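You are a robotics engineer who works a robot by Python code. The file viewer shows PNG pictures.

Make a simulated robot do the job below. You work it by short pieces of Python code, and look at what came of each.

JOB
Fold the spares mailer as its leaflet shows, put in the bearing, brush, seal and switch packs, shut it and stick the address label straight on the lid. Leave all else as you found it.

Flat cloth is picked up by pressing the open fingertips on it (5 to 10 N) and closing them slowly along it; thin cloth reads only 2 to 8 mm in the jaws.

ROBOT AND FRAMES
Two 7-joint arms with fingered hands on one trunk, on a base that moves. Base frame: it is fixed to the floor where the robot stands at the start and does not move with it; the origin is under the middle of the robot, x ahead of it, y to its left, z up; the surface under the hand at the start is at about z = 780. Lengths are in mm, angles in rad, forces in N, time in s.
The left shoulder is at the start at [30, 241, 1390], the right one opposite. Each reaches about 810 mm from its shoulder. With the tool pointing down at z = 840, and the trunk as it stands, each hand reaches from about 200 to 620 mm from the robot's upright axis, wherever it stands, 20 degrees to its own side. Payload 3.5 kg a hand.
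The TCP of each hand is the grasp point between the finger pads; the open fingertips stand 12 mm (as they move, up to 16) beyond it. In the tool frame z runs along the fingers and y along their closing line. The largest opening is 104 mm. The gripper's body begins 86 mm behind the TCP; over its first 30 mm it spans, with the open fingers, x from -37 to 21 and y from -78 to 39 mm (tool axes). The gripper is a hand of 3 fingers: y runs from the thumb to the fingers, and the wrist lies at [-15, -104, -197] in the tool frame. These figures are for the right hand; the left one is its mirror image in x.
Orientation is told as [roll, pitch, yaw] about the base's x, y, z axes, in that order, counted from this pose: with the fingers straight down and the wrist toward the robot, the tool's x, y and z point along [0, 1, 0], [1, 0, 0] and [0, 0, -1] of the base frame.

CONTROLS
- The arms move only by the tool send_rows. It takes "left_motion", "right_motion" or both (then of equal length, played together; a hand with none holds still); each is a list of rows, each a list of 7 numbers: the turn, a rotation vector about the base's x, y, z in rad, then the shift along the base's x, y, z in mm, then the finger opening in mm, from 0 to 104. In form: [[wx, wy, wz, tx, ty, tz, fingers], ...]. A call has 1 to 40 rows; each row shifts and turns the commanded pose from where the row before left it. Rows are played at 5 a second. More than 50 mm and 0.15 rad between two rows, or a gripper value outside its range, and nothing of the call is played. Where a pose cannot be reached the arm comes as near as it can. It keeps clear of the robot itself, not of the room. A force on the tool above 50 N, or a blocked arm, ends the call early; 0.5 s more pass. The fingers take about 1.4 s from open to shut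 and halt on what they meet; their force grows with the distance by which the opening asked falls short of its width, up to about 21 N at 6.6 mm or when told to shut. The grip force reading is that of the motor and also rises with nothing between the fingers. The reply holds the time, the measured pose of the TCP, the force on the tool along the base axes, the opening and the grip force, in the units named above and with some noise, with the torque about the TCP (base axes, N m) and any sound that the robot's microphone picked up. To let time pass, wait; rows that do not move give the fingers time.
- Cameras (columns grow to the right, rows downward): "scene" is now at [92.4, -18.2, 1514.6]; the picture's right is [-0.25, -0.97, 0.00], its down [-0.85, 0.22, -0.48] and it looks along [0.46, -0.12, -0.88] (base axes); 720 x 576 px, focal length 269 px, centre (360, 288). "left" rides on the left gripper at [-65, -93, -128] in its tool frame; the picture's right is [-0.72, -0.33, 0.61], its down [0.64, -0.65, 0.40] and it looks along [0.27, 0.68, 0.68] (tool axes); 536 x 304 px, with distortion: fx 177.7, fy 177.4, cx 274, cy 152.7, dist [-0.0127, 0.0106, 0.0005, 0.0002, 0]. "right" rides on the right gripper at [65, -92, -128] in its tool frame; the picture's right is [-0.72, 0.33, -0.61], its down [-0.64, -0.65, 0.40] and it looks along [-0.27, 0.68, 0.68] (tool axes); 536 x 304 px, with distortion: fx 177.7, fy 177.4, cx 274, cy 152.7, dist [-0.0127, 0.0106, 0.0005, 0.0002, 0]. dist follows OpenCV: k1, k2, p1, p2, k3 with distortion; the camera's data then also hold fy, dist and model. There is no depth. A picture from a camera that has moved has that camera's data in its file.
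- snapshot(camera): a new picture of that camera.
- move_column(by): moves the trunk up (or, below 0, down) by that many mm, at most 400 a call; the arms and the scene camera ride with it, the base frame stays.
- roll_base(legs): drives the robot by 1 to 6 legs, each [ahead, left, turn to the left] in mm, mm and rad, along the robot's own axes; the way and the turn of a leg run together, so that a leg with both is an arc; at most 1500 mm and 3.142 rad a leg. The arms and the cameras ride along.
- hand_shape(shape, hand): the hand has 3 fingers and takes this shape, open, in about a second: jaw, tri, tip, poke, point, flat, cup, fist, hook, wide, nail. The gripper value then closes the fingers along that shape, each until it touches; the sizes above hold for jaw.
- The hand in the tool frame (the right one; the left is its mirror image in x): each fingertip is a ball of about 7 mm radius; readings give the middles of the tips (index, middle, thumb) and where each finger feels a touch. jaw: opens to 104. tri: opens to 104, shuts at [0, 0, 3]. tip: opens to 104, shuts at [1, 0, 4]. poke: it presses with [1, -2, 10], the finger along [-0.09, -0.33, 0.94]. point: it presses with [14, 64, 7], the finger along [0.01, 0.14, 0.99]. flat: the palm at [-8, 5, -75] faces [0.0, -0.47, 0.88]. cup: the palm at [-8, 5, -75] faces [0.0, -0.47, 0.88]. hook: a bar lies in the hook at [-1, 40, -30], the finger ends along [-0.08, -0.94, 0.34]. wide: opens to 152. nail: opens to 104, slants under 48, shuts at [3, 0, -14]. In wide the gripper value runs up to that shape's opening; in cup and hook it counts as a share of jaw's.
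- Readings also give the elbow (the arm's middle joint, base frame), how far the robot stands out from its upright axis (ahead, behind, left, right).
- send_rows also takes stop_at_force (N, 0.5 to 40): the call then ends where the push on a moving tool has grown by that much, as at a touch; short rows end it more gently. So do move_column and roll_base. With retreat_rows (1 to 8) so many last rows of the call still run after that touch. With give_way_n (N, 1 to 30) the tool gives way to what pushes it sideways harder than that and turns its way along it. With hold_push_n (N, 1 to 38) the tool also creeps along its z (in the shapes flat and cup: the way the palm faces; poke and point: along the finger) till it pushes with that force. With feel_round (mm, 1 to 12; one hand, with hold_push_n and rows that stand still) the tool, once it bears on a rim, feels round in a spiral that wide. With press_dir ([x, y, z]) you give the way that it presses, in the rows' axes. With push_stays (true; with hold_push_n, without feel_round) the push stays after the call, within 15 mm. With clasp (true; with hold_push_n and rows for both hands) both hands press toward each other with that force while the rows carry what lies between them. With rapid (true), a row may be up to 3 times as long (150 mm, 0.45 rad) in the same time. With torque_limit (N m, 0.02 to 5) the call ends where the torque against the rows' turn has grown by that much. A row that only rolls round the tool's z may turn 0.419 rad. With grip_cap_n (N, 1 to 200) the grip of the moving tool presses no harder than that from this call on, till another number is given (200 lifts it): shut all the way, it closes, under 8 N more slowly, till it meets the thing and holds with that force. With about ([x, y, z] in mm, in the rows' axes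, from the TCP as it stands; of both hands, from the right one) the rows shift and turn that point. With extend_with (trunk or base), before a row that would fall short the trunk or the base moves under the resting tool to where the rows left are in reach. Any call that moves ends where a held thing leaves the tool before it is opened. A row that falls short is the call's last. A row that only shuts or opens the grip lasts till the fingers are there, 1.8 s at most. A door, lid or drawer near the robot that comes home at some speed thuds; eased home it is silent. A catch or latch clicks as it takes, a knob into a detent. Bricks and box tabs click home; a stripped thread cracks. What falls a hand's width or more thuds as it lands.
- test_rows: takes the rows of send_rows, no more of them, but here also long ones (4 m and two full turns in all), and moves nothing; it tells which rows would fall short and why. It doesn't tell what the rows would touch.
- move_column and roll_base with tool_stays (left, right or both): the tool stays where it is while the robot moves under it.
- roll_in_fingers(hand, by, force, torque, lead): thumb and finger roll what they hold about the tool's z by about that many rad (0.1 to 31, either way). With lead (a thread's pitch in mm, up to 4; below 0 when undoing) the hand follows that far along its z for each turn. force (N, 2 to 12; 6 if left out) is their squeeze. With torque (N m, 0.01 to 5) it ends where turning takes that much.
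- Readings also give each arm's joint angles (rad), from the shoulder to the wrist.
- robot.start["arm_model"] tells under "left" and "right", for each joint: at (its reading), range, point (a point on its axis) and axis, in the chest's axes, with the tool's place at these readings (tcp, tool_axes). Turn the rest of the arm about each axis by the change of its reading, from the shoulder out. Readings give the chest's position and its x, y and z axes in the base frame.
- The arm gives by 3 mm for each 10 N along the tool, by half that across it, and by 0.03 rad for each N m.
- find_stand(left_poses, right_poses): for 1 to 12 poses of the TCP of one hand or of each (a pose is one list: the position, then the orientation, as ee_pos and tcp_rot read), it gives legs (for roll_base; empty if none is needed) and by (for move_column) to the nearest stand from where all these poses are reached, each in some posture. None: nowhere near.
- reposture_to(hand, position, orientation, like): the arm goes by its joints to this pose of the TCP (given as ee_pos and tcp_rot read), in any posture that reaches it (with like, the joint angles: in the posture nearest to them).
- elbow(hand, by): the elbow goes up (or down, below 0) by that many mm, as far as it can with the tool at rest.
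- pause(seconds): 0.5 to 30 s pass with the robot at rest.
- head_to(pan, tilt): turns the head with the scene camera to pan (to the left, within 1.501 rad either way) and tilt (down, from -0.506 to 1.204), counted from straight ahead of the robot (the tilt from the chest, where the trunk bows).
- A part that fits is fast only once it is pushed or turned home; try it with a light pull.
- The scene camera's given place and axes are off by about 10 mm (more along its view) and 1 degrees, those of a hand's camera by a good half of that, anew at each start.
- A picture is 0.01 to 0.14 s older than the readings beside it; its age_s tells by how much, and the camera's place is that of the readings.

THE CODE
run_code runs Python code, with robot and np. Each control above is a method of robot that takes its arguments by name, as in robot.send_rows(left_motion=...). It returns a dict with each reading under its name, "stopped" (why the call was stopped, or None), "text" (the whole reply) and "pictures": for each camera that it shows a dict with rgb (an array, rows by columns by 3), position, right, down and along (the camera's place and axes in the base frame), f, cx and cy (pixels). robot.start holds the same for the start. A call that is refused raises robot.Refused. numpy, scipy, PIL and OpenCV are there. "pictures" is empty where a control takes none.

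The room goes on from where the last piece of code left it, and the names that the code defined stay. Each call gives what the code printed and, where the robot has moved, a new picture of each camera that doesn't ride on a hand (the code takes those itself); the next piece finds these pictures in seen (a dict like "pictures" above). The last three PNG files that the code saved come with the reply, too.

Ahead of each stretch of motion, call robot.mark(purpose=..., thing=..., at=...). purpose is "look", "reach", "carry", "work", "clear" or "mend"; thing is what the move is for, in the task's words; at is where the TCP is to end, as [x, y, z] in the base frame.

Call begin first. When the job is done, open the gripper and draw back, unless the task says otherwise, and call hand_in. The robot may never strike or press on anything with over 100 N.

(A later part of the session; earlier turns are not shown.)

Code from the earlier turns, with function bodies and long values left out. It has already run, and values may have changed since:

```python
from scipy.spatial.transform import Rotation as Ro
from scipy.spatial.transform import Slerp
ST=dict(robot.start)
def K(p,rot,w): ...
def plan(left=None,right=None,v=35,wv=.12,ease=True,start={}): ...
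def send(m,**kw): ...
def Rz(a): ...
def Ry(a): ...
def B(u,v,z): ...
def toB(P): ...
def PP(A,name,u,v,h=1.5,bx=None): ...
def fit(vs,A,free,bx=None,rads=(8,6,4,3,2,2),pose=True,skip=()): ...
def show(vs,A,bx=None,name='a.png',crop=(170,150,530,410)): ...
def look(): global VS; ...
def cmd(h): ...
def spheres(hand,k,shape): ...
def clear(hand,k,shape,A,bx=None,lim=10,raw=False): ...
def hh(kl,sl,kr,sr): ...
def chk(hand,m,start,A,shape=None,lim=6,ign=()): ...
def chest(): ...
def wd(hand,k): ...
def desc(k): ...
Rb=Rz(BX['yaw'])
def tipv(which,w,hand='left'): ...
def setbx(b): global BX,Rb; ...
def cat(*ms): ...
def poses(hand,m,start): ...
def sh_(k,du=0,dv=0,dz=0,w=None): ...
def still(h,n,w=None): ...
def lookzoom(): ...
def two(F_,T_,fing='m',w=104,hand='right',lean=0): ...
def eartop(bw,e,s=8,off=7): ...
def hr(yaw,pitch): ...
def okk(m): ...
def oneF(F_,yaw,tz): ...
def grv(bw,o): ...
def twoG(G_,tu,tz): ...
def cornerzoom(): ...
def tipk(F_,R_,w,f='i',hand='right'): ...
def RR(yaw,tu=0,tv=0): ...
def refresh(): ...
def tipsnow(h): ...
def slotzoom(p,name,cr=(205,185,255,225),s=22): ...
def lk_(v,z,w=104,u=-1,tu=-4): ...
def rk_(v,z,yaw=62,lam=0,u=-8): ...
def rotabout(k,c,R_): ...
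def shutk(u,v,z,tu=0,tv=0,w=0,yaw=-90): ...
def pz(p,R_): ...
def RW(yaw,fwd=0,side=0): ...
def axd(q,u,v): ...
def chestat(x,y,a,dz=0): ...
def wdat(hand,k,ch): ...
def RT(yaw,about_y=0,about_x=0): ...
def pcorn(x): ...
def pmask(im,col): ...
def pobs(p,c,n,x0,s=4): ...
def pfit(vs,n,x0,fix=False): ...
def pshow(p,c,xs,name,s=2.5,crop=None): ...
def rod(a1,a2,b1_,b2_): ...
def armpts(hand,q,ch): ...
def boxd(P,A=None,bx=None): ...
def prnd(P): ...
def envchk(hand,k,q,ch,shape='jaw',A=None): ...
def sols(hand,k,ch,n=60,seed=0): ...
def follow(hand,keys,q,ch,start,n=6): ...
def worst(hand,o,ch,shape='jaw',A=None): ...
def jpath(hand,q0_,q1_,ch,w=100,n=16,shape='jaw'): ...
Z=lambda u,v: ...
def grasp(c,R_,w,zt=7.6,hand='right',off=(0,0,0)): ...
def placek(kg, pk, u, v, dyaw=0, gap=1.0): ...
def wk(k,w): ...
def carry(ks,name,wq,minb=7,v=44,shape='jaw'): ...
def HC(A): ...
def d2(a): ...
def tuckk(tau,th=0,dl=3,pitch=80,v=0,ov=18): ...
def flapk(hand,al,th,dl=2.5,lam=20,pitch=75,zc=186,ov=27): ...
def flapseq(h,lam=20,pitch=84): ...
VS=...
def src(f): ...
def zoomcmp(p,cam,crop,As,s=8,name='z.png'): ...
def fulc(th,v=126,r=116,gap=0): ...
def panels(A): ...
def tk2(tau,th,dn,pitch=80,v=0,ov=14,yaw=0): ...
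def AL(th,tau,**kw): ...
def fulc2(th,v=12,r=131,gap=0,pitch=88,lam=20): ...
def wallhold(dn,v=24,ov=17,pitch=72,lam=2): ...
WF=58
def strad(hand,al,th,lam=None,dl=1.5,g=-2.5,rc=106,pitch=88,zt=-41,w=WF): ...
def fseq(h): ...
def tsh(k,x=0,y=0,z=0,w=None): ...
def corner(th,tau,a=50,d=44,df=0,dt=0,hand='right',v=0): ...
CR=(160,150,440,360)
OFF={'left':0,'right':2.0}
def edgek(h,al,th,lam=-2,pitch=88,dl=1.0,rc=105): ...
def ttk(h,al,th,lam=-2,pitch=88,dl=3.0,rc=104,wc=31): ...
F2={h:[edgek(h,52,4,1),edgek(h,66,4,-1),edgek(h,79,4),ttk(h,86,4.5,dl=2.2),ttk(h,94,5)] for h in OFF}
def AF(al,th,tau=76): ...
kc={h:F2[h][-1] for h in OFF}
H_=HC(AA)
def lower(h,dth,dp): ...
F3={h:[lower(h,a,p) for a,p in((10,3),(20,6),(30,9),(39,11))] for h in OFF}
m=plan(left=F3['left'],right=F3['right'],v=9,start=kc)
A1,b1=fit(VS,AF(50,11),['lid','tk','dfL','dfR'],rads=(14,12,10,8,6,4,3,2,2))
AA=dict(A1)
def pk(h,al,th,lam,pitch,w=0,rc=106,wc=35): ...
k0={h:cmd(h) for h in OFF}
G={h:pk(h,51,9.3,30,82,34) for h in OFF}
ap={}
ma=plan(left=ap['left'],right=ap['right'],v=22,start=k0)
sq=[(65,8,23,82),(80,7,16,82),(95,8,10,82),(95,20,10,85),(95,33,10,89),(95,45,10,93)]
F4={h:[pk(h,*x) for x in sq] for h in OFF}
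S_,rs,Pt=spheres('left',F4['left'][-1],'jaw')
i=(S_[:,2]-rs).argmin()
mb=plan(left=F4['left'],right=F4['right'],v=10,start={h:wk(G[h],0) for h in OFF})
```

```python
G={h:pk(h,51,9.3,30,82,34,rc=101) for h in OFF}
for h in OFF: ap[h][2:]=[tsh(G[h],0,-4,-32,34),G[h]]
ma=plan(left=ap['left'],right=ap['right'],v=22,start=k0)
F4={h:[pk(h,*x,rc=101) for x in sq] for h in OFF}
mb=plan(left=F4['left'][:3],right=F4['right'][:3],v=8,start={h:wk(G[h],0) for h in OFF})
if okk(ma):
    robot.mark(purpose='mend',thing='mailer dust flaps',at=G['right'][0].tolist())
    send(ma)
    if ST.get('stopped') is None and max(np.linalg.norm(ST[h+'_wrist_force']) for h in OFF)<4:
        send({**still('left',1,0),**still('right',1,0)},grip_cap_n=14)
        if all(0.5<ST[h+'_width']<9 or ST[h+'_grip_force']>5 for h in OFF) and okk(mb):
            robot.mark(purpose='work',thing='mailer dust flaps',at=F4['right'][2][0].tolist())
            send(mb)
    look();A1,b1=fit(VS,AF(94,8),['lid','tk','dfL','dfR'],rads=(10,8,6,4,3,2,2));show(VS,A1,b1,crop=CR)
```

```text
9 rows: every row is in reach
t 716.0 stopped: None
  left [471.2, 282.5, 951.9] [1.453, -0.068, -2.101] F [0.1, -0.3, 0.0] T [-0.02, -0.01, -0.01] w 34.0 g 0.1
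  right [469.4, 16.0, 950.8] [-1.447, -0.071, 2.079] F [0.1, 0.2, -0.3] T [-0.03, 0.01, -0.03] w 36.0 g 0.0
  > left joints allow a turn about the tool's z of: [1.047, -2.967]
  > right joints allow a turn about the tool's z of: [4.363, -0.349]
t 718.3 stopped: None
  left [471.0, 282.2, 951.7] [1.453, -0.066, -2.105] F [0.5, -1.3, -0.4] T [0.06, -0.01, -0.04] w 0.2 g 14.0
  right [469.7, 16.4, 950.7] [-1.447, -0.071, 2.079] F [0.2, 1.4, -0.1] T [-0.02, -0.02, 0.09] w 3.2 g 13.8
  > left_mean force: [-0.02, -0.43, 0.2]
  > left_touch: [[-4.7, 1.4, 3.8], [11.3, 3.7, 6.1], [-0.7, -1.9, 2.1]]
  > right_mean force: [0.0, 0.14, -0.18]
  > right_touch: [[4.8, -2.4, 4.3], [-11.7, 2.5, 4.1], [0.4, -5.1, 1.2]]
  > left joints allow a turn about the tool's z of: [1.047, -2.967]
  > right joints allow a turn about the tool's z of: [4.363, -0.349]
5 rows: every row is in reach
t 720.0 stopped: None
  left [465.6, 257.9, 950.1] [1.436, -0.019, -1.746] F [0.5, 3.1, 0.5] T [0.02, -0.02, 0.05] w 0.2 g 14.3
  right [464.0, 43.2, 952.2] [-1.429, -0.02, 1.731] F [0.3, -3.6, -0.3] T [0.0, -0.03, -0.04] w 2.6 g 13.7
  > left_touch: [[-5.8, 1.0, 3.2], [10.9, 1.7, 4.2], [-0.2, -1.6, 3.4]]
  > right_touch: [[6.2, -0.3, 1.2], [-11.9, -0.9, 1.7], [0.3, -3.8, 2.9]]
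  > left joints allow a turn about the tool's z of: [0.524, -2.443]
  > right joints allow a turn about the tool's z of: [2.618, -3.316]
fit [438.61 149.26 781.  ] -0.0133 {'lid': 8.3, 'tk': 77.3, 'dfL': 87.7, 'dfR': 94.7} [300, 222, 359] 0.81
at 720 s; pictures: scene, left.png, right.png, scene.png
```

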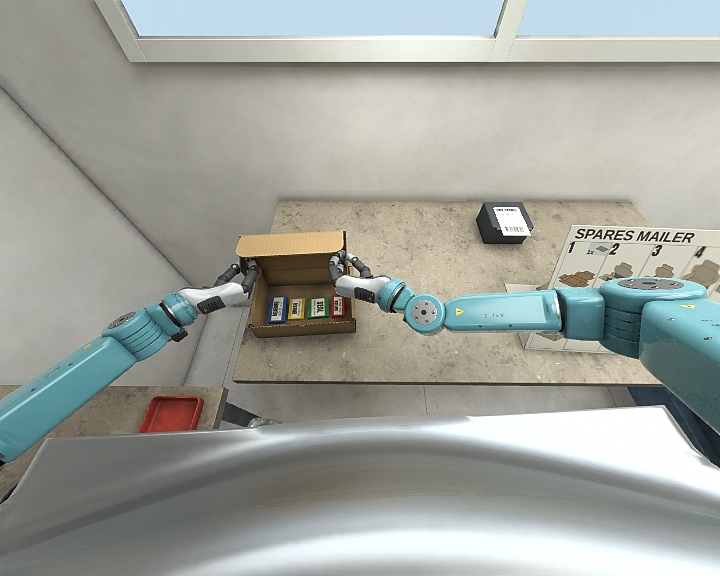

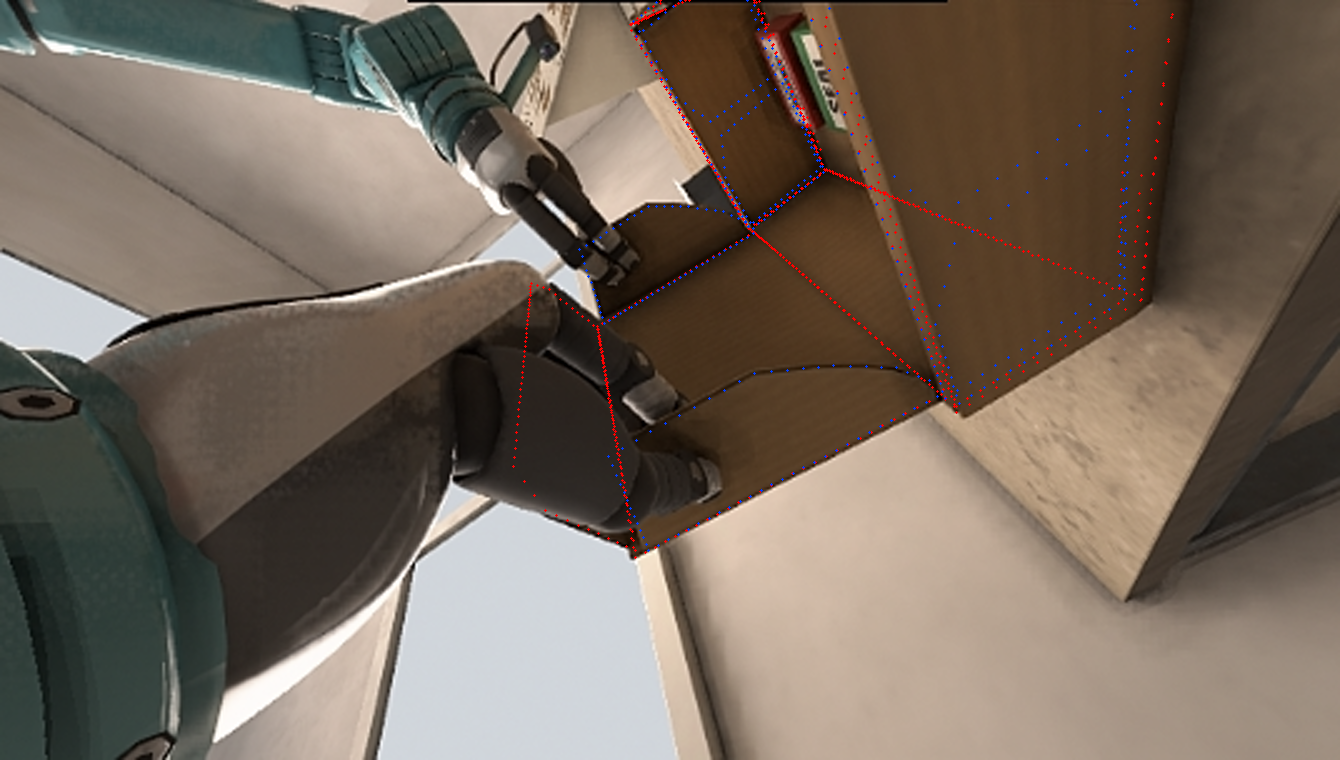

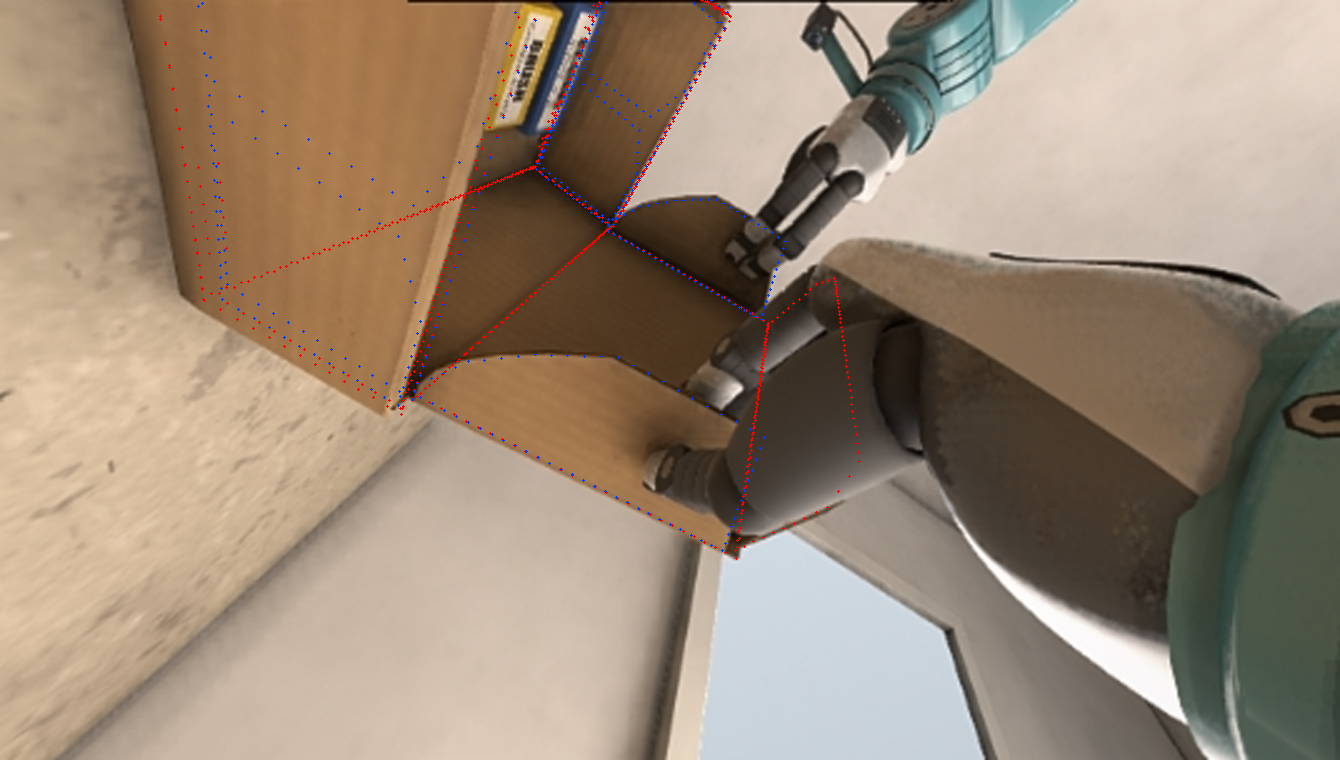

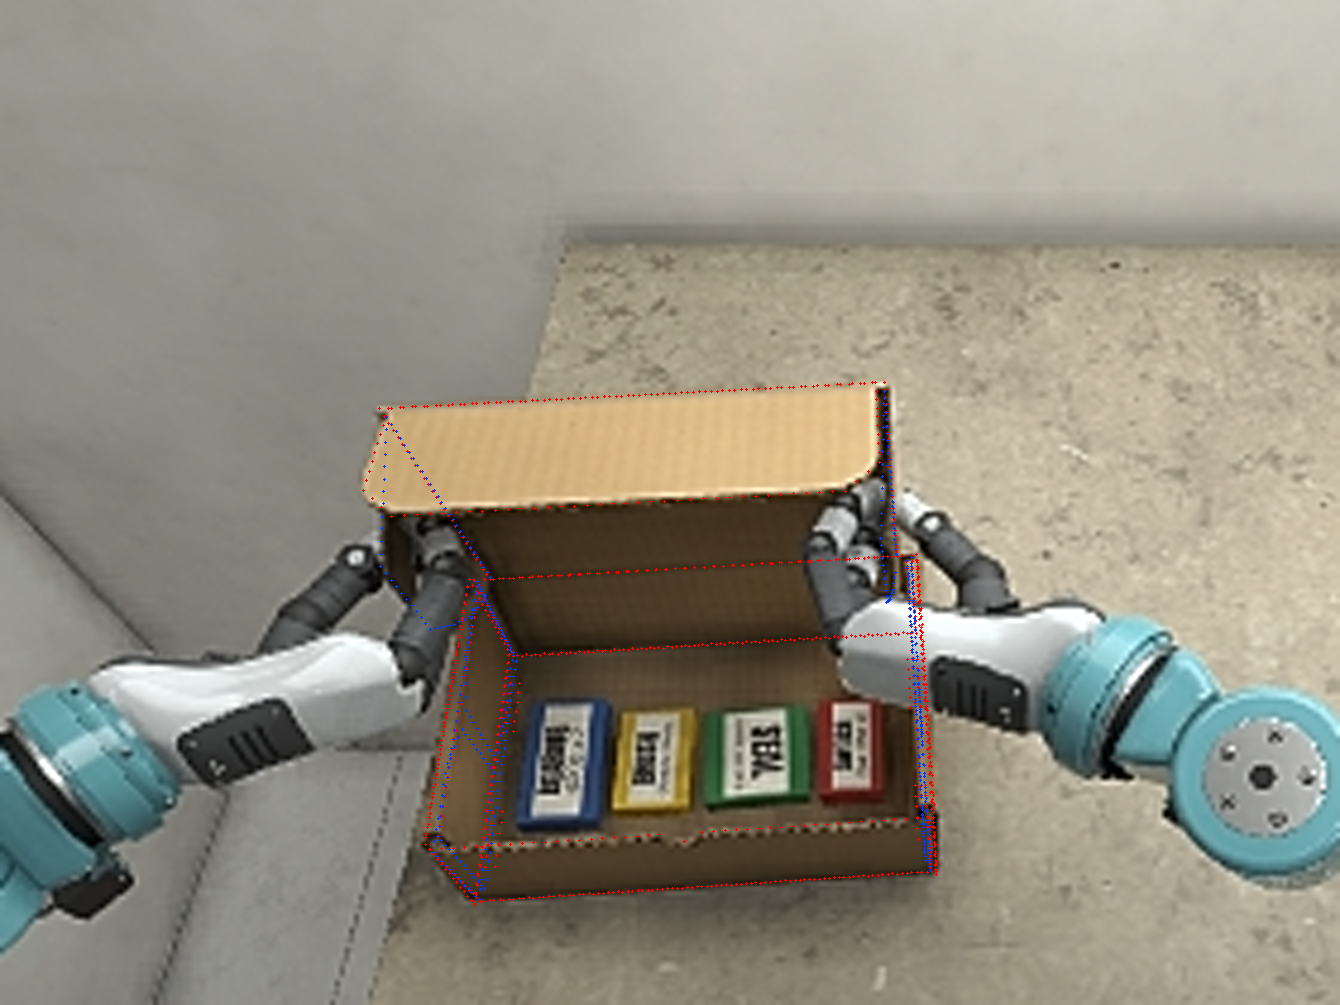

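```python
kc={h:F4[h][2] for h in OFF}
dv={'left':-4.5,'right':1.5}
F5={h:[sh_(pk(h,95,th,10,p,rc=101),0,dv[h],0) for th,p in((9,82),(20,85),(33,89),(45,93))] for h in OFF}
m=plan(left=F5['left'],right=F5['right'],v=6,start=kc,ease=False)
if okk(m):
    robot.mark(purpose='work',thing='mailer lid',at=F5['right'][-1][0].tolist())
    send(m,stop_at_force=12)
    look();A1,b1=fit(VS,AF(95,43),['lid','tk','dfL','dfR'],rads=(10,8,6,4,3,2,2));show(VS,A1,b1,crop=CR)
```

```text
13 rows: every row is in reach
t 723.3 stopped: None
  left [416.3, 254.7, 903.5] [1.632, 0.011, -1.748] F [1.7, 3.7, 2.8] T [-0.03, -0.09, 0.05] w 0.2 g 13.8
  right [416.6, 44.1, 903.3] [-1.62, 0.011, 1.732] F [-2.2, -1.8, 2.2] T [0.02, -0.08, -0.05] w 2.1 g 13.8
  > left_touch: [[-5.7, 2.1, 2.1], [10.0, 0.6, 3.3], [1.2, -1.5, 3.8]]
  > right_touch: [[4.0, 0.2, 2.2], [-10.3, -0.8, 1.3], [-1.8, -4.0, 3.7]]
  > left joints allow a turn about the tool's z of: [3.84, -3.142]
  > right joints allow a turn about the tool's z of: [1.571, -2.967]
fit [436.38 150.59 781.  ] -0.0269 {'lid': 44.7, 'tk': 72.8, 'dfL': 98.8, 'dfR': 92.9} [209, 179, 222] 0.83
at 723 s; pictures: scene, left.png, right.png, scene.png
```

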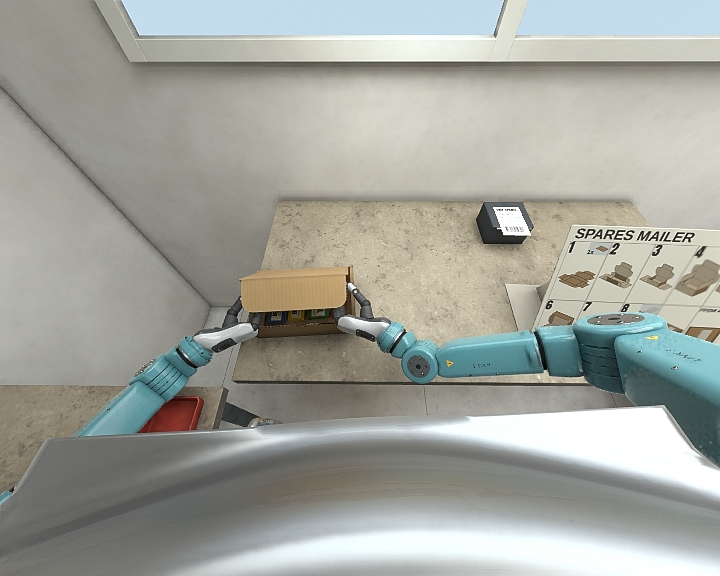

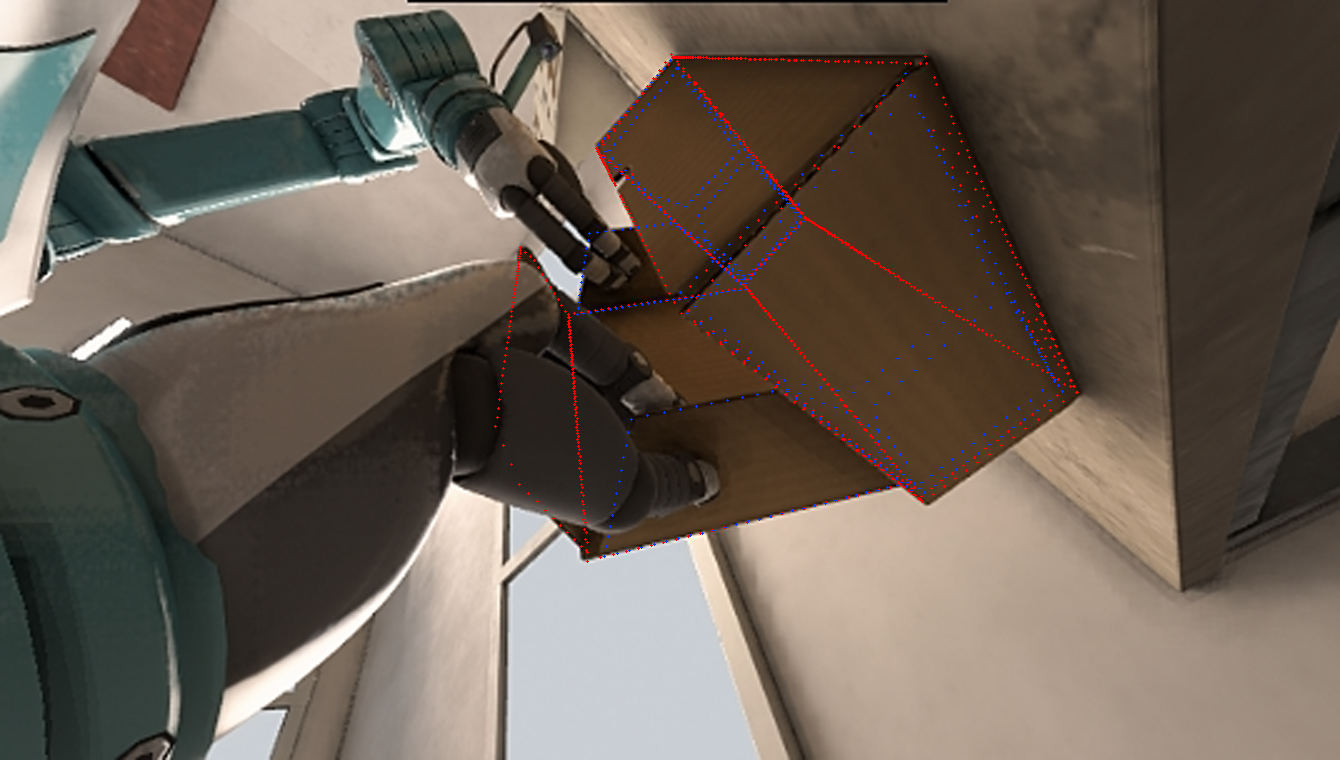

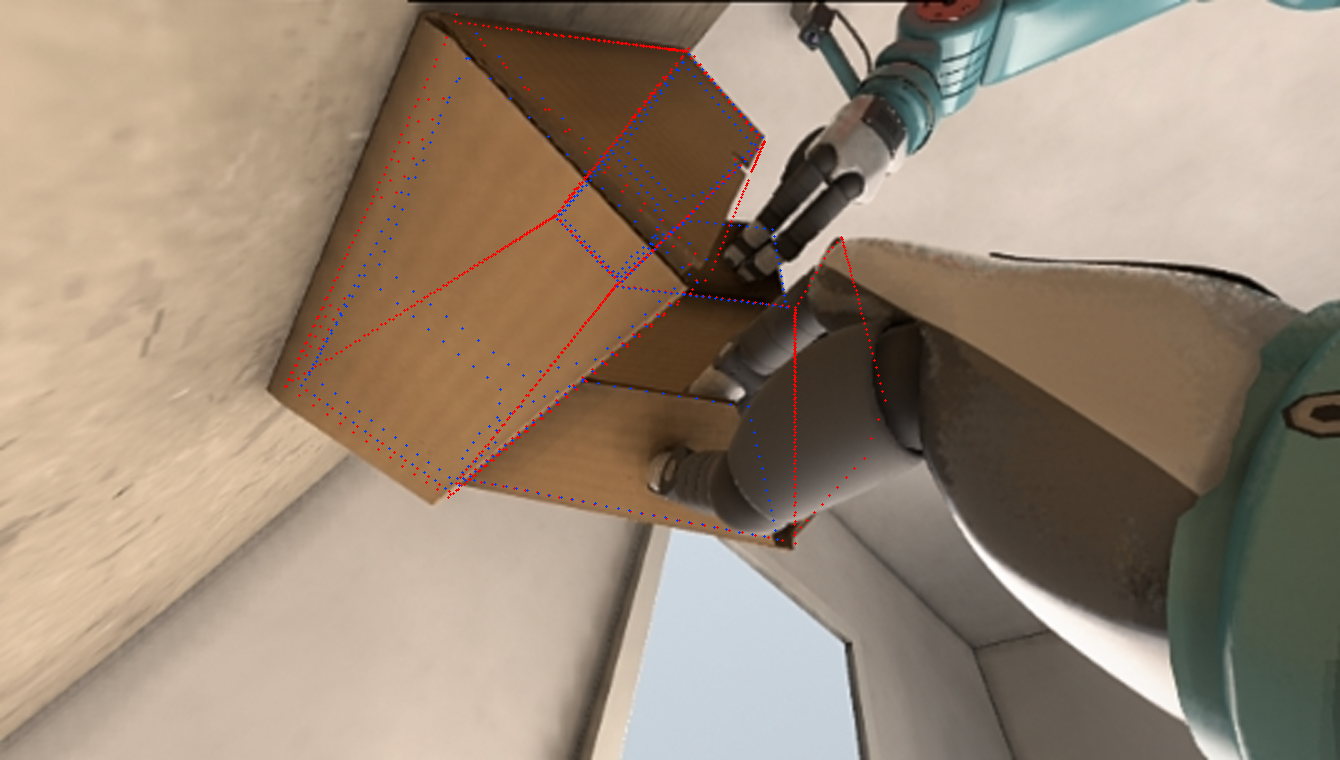

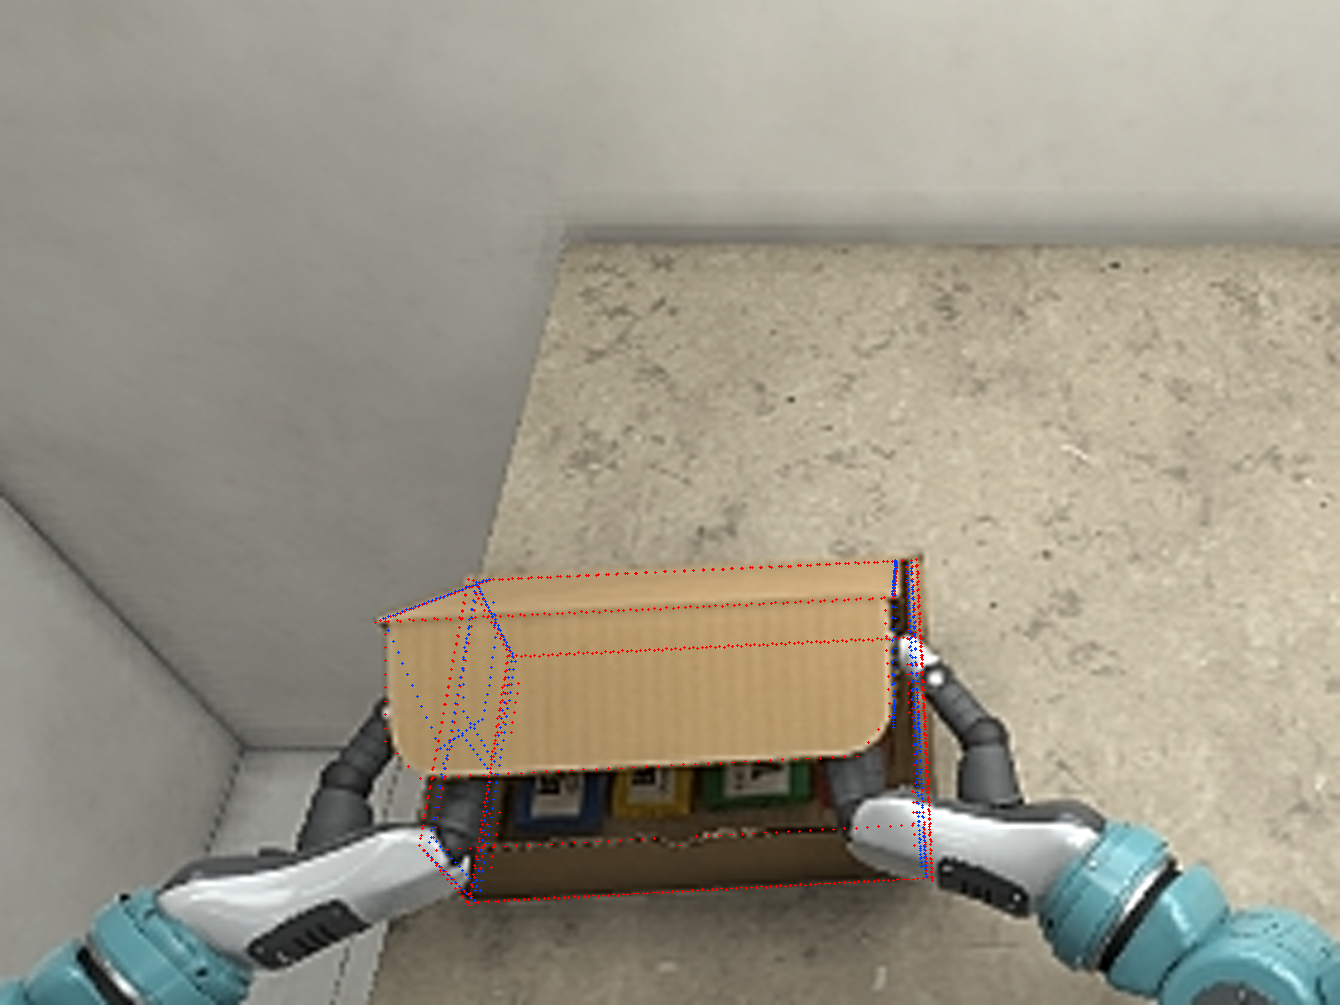

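```python
setbx(b1);AA=dict(A1,tk=75,dfL=95,dfR=90)
kR=F5['right'][-1];kL=F5['left'][-1]
def corner(th,tau,a=48,d=44,df=0,dt=0,hand='right',v=0):
    H=HC(AA);C=H+149.8*d2(90+th);F=C-a*d2(90+th)+(8.9-df)*d2(th);T=C+d*d2(90+th+tau)+(9-dt)*d2(th+tau)
    D=F-T;L=np.linalg.norm(D);w=L-15;tu=-np.degrees(np.arctan2(D[1],D[0]));R_=RR(0,tu)
    return K(B(T[0],v,T[1])-R_@tipv('t',w,hand),R_,w)
kC=corner(43,75);print(desc(kC),clear('right',kC,'jaw',AA,lim=20))
up=tsh(kC,0,0,-35)
wo=[tsh(kR,0,-2,-5,20),tsh(kR,0,-6,-45,26),K(B(-80,-150,132),RR(90,-86,-20),34)]
sl=Slerp([0,1],Ro.from_matrix([wo[-1][1],up[1]]))
tr=[K(B(-85,-165,185),sl(.25).as_matrix(),48),K(B(-62,-105,228),sl(.6).as_matrix(),62),K(B(-30,-30,222),sl(.9).as_matrix(),kC[2]),up]
m=plan(right=wo+tr,v=30,start={'right':kR});okk(m)
chk('right',m,kR,AA,'jaw',lim=10)
print([hh(kL,'jaw',k,'jaw') for k in poses('right',m,kR)])
CS=[corner(*x) for x in((43,75),(50,92),(58,108),(68,110))]
o=follow('right',wo+tr+CS,np.array(ST['right_joint angles']),chest(),kR,3)
for k,q,e in o[2::3]: print(desc(k),q.round(2),round(e,1),envchk('right',k,q,chest()),wd('right',k))
```

```text
([-24.9, -0.0, 165.4], [-0.0, 11.0, 0.0], 68.92301148404398) {'lid': (-0.5, [-11, 41, 4]), 'tk': (-0.1, [0, -42, 2])}
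26 rows: right hand would fall short: row 13, 14, 15, 16, 17, 18, 19, 20, 21, 22, 23, 24, 25, 26 (row 13: the arm would meet the robot's body; short by 4.0 mm and 0.035 rad; another posture of the arm reaches the last pose; with extend_with the robot looks for a place from which the rows are in reach)
  row 0 right {'dfR': (0.5, [0, -13, 3])}
  row 1 right {'dfR': (7.6, [6, 18, 4])}
  row 2 right {'dfR': (6.6, [6, 20, 4])}
[115.7, 119.3, 134.6, 161.1, 172.5, 177.0, 181.5, 183.9, 186.0, 187.5, 187.1, 184.5, 180.6, 176.0, 171.1, 166.1, 160.2, 154.1, 147.7, 141.1, 134.6, 128.2, 121.9, 108.4, 88.8, 80.8]
([-22.0, -108.8, 120.7], [-93.0, 1.0, 101.0], np.float64(20.0)) [ 0.75  0.48 -1.79  1.6  -1.55 -0.79  0.73] 0.0 {'el': [182, -323, 1058], 'leaf': 173, 'box': 7, 'prn': 401} 446.1
([-60.5, -120.4, 118.7], [-93.0, 1.0, 101.0], np.float64(26.0)) [ 0.69  0.54 -1.81  1.7  -1.56 -0.84  0.66] 0.2 {'el': [164, -339, 1054], 'leaf': 183, 'box': 6, 'prn': 418} 427.6
([-80.0, -150.0, 132.0], [-86.0, -1.0, 110.0], np.float64(34.0)) [ 0.82  0.73 -1.89  1.87 -1.64 -0.69  0.87] 0.0 {'el': [167, -388, 1095], 'leaf': 179, 'box': 21, 'prn': 411} 391.2
([-85.0, -165.0, 185.0], [-66.0, -16.0, 83.0], np.float64(48.0)) [ 0.68  0.73 -1.68  2.25 -0.91 -0.97  0.49] 0.1 {'el': [145, -388, 1079], 'leaf': 208, 'box': 32, 'prn': 441} 302.7
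([-62.0, -105.0, 228.0], [-29.0, -16.0, 40.0], np.float64(62.0)) [ 0.66  0.17 -1.27  2.19 -0.31 -1.69  0.45] 0.2 {'el': [188, -232, 1033], 'leaf': 197, 'box': 42, 'prn': 419} 318.5
([-30.0, -30.0, 222.0], [-5.0, 3.0, 9.0], np.float64(68.92301148404398)) [ 0.7  -0.3  -0.91  1.63 -0.17 -1.87  0.7 ] 0.1 {'el': [197, -98, 1062], 'leaf': 298, 'box': 39, 'prn': 486} 439.9
([-18.1, -0.0, 199.7], [0.0, 11.0, 0.0], np.float64(68.92301148404398)) [ 0.83 -0.35 -0.91  1.36  0.04 -1.81  0.96] 0.0 {'el': [221, -86, 1091], 'leaf': 305, 'box': 27, 'prn': 488} 488.3
([-24.9, -0.0, 165.4], [0.0, 11.0, 0.0], np.float64(68.92301148404398)) [ 0.77 -0.32 -0.95  1.34  0.02 -1.74  0.99] 0.2 {'el': [209, -91, 1076], 'leaf': 301, 'box': -1, 'prn': 487} 491.0
([-32.1, 0.0, 146.6], [-0.0, -4.0, 0.0], np.float64(61.841277940741136)) [ 0.67 -0.23 -1.14  1.49 -0.21 -1.64  1.13] 0.0 {'el': [188, -113, 1048], 'leaf': 285, 'box': -9, 'prn': 479} 466.7
([-36.2, -0.0, 127.1], [0.0, -19.0, 0.0], np.float64(53.63677608906515)) [ 0.6  -0.17 -1.33  1.5  -0.48 -1.55  1.32] 0.0 {'el': [170, -130, 1031], 'leaf': 276, 'box': -11, 'prn': 478} 464.6
([-42.9, 0.0, 106.2], [0.0, -30.0, -0.0], np.float64(52.51422240174061)) [ 0.56 -0.15 -1.47  1.41 -0.7  -1.49  1.5 ] 0.0 {'el': [156, -134, 1021], 'leaf': 278, 'box': -10, 'prn': 484} 479.7
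at 723 s; pictures: scene
```

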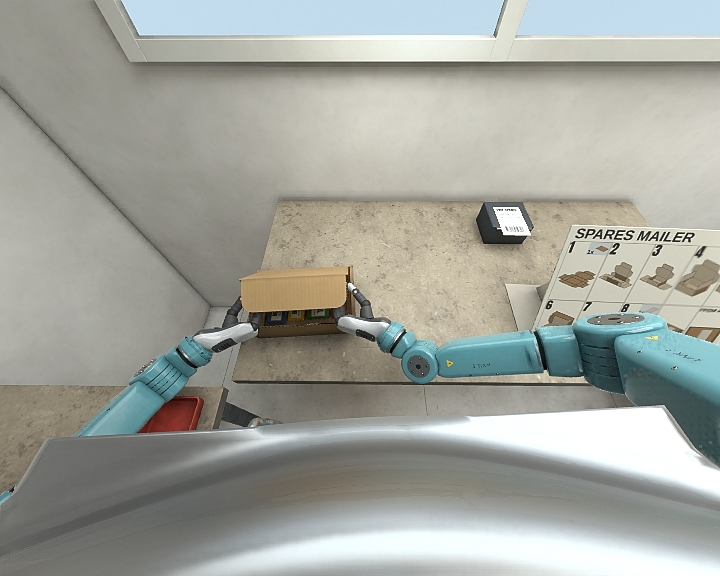

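```python
def mkpath(P,fr,yawx=(0,0,0)):
    sl=Slerp([0,1],Ro.from_matrix([wo[-1][1],up[1]]))
    return [K(B(*p),Rz(np.radians(y))@sl(f).as_matrix(),w) for p,f,w,y in zip(P,fr,(45,60,kC[2]),yawx)]+[up]
wo=[tsh(kR,0,-2,-5,20),tsh(kR,0,-6,-45,26),K(B(-70,-152,132),RR(90,-86,-22),34)]
for P,fr,yx in[([(-40,-180,175),(-20,-120,222),(-20,-35,218)],(.2,.55,.9),(0,0,0)),([(-40,-180,175),(-20,-120,222),(-20,-35,218)],(.2,.55,.9),(15,20,8)),([(-30,-190,165),(-5,-140,215),(-15,-40,215)],(.15,.5,.88),(10,15,5))]:
    tr=mkpath(P,fr,yx);m=plan(right=wo+tr+[kC],v=30,wv=.135,start={'right':kR});print(P,yx);okk(m);chk('right',m,kR,AA,'jaw',lim=6)
    if len(m['right_motion'])<=33:
        m2=cat(m,plan(right=CS[1:],v=25,wv=.14,start={'right':kC},ease=False));okk(m2)
```

```text
[(-40, -180, 175), (-20, -120, 222), (-20, -35, 218)] (0, 0, 0)
25 rows: every row is in reach
  row 0 right {'dfR': (0.6, [0, -13, 3])}
  row 24 right {'lid': (-0.5, [-11, 41, 4]), 'tk': (-0.1, [0, -42, 2])}
31 rows: every row is in reach
[(-40, -180, 175), (-20, -120, 222), (-20, -35, 218)] (15, 20, 8)
25 rows: every row is in reach
  row 0 right {'dfR': (0.8, [0, -13, 3])}
  row 24 right {'lid': (-0.5, [-11, 41, 4]), 'tk': (-0.1, [0, -42, 2])}
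31 rows: every row is in reach
[(-30, -190, 165), (-5, -140, 215), (-15, -40, 215)] (10, 15, 5)
25 rows: every row is in reach
  row 0 right {'dfR': (0.7, [0, -13, 3])}
  row 24 right {'lid': (-0.5, [-11, 41, 4]), 'tk': (-0.1, [0, -42, 2])}
31 rows: every row is in reach
at 723 s; pictures: scene
```

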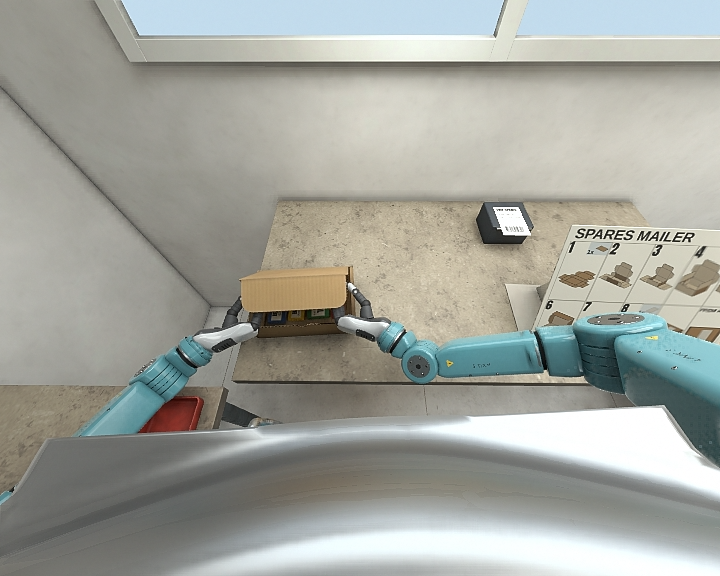

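```python
kR1=sh_(kR,0,-3,0,22);kL1=sh_(kL,0,4,0)
m0=cat(plan(left=[kL1],right=[kR1],v=4,start={'left':kL,'right':kR},ease=False))
m0['right_motion']=[r[:6]+[22] for r in m0['right_motion']];print(len(m0['right_motion']))
if len(m0['right_motion'])<2: m0=cat(m0,{**still('left',1,0),**still('right',1,22)})
tr=mkpath([(-40,-180,175),(-20,-120,222),(-20,-35,218)],(.2,.55,.9))
ma=plan(right=wo[1:],v=22,start={'right':kR1},ease=False);mb=plan(right=tr,v=32,wv=.135,start={'right':wo[-1]})
m=cat(m0,ma,mb)
if okk(m):
    robot.mark(purpose='clear',thing='mailer dust flap',at=wo[-1][0].tolist())
    send(cat(m0,ma))
    robot.mark(purpose='reach',thing='mailer lid and tuck flap',at=up[0].tolist())
    if ST.get('stopped') is None: send(mb)
    print(ST['right_joint angles'],ST['right_elbow'])
    look();A1,b1=fit(VS,dict(AA,dfL=92,dfR=88),['lid','tk','dfL','dfR'],rads=(10,8,6,4,3,2,2));show(VS,A1,b1,crop=CR)
```

```text
2
26 rows: every row is in reach
t 724.9 stopped: None
  left [417.9, 257.1, 903.2] [1.631, 0.013, -1.754] F [-1.1, 1.5, 3.4] T [-0.01, -0.07, 0.03] w 0.2 g 13.9
  right [362.6, -0.7, 912.3] [-1.503, -0.027, 1.927] F [-0.5, -0.1, -0.4] T [0.03, 0.0, -0.04] w 32.3 g 0.0
  > left_touch: [[-4.1, 2.4, 3.6], [10.9, 1.7, 4.0], [0.8, -2.6, 3.7]]
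  > left joints allow a turn about the tool's z of: [3.84, -3.142]
  > right joints allow a turn about the tool's z of: [2.443, -0.175]
t 729.5 stopped: None
  left [417.9, 257.0, 903.2] [1.631, 0.013, -1.754] F [-0.1, 1.8, 3.4] T [0.01, -0.04, 0.0] w 0.2 g 13.4
  right [417.7, 150.0, 981.2] [0.0, 0.198, -0.024] F [0.3, -0.8, 0.5] T [0.01, 0.01, -0.01] w 67.7 g 0.0
  > left_touch: [[-5.4, 1.2, 2.6], [11.2, 0.9, 3.5], [0.0, -2.1, 2.1]]
  > right joints allow a turn about the tool's z of: [0.524, -1.92]
[1.011, -0.232, -1.133, 1.36, 0.354, -1.763, 1.183] [258.1, -114.4, 1120.4]
fit [438.55 150.32 781.  ] -0.0186 {'lid': 45.3, 'tk': 69.1, 'dfL': 94.1, 'dfR': 84.0} [163, 154, 235] 0.5
at 730 s; pictures: scene, left.png, right.png, scene.png
```

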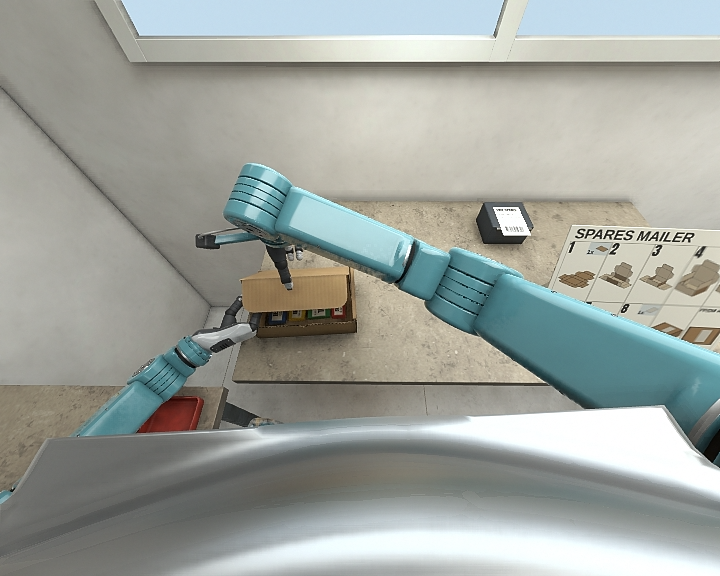

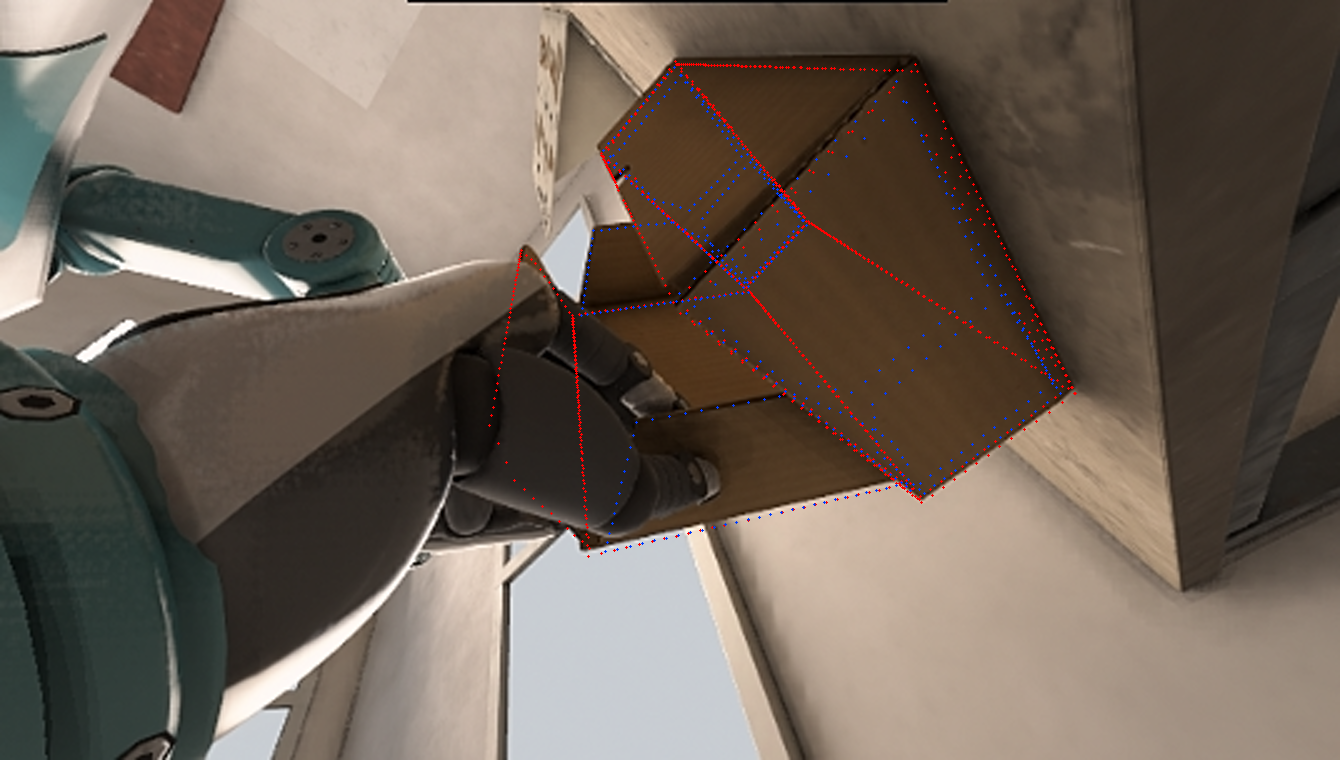

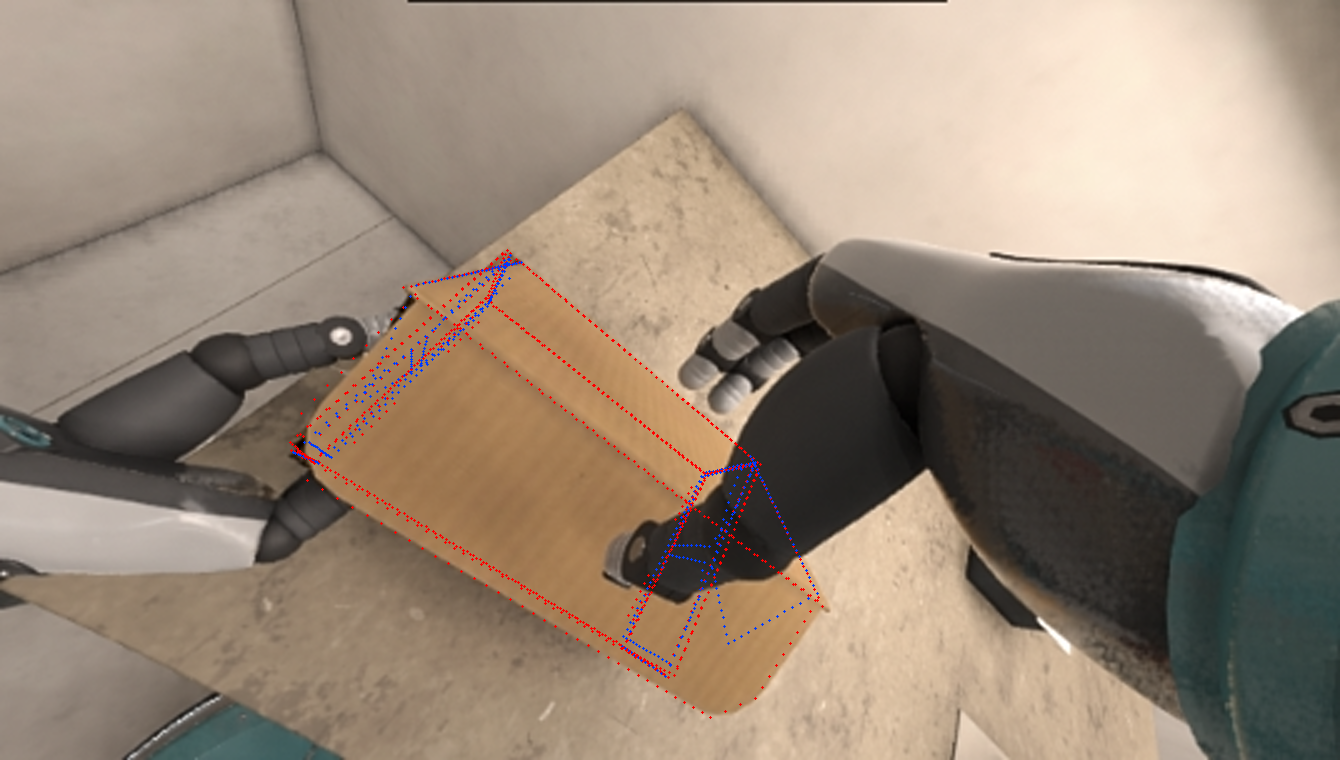

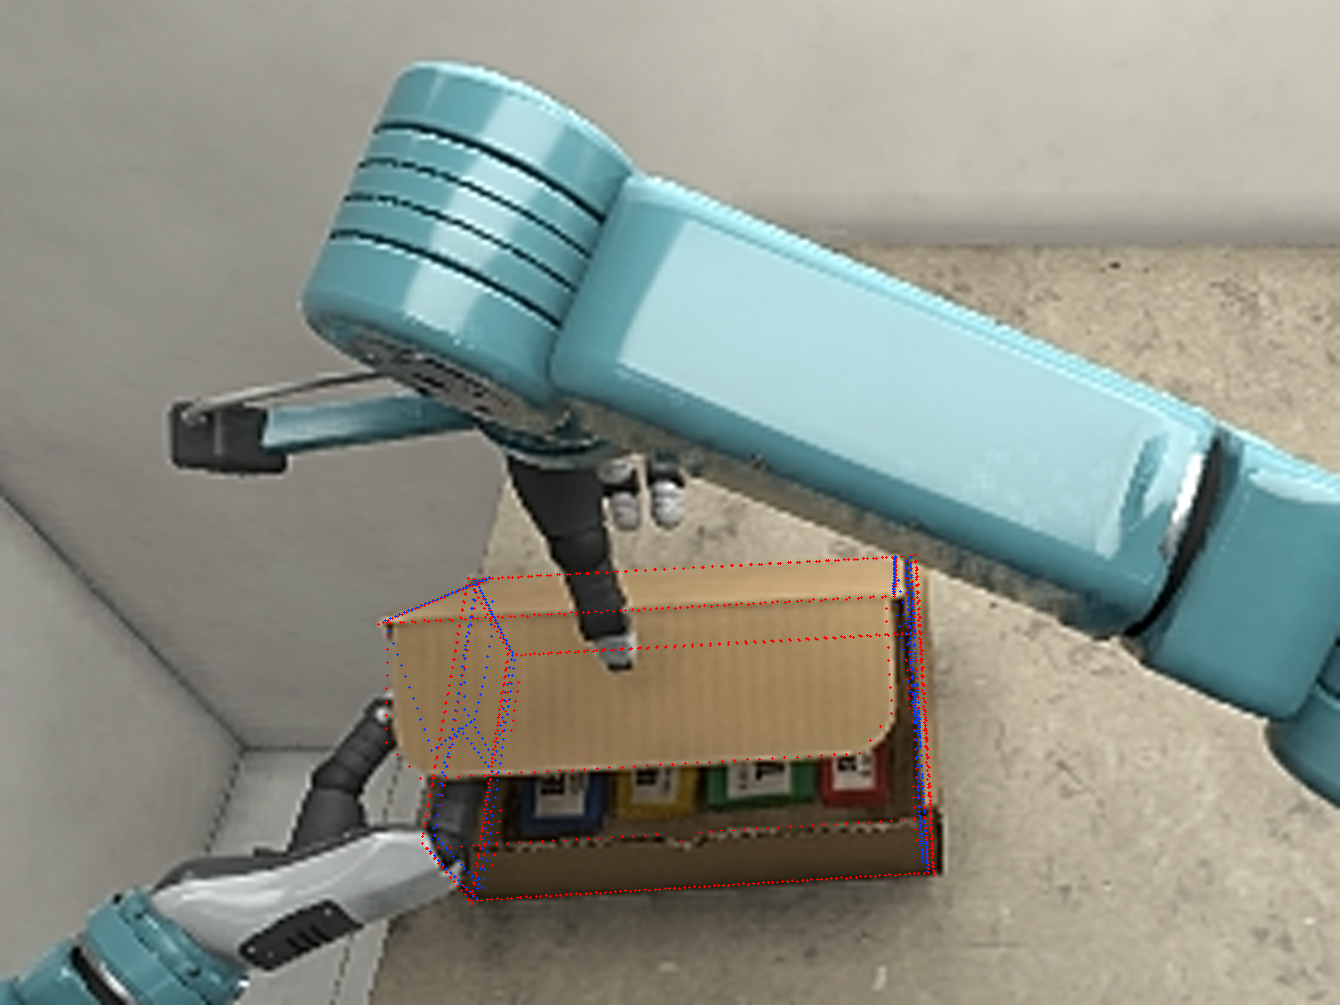

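```python
setbx(b1);AA=dict(A1,tk=71,dfL=92,dfR=87)
kC=corner(43.8,71,df=2.5,dt=-1);k0=cmd('right');print(desc(k0),desc(kC))
ma=plan(right=[tsh(kC,0,0,-10),kC],v=12,start={'right':k0})
kL2=sh_(kL1,0,1.5,0,22)
lo=[tsh(kL2,0,-3,-24,24),K(B(-66,122,121),RR(-90,-88,20),28),K(B(-74,150,130),RR(-90,-82,30),34),K(B(-62,190,150),RR(-90,-74,34),40)]
m0={'left_motion':[[0,0,0,0,0,0,22]]}
mb=plan(left=lo,v=20,start={'left':wk(kL1,22)})
chk('left',mb,wk(kL1,22),AA,'jaw',lim=7)
for k in poses('left',mb,wk(kL1,22)):
    S_,rs,Pt=spheres('left',k,'jaw');i=(S_[:,2]-rs).argmin();print(S_[i].round(),(S_[i,2]-rs[i]).round(),end=' | ')
okk(cat(ma,m0,mb))
```

```text
([-20.3, 0.2, 199.9], [-0.0, 11.0, -0.0], 68.92301148404398) ([-27.5, -0.0, 165.0], [0.0, 14.0, 0.0], 69.5854659797379)
  row 1 left {'dfL': (3.7, [-6, 19, 4])}
  row 2 left {'dfL': (5.1, [-6, 20, 4])}
[293. 394. 824.] 806.0 | [280. 401. 824.] 806.0 | [278. 415. 830.] 812.0 | [281. 430. 835.] 817.0 | [287. 452. 843.] 825.0 | [295. 473. 852.] 834.0 | [298. 489. 862.] 844.0 | [306. 506. 873.] 855.0 | [310. 513. 878.] 860.0 | 15 rows: every row is in reach
at 730 s; pictures: scene
```

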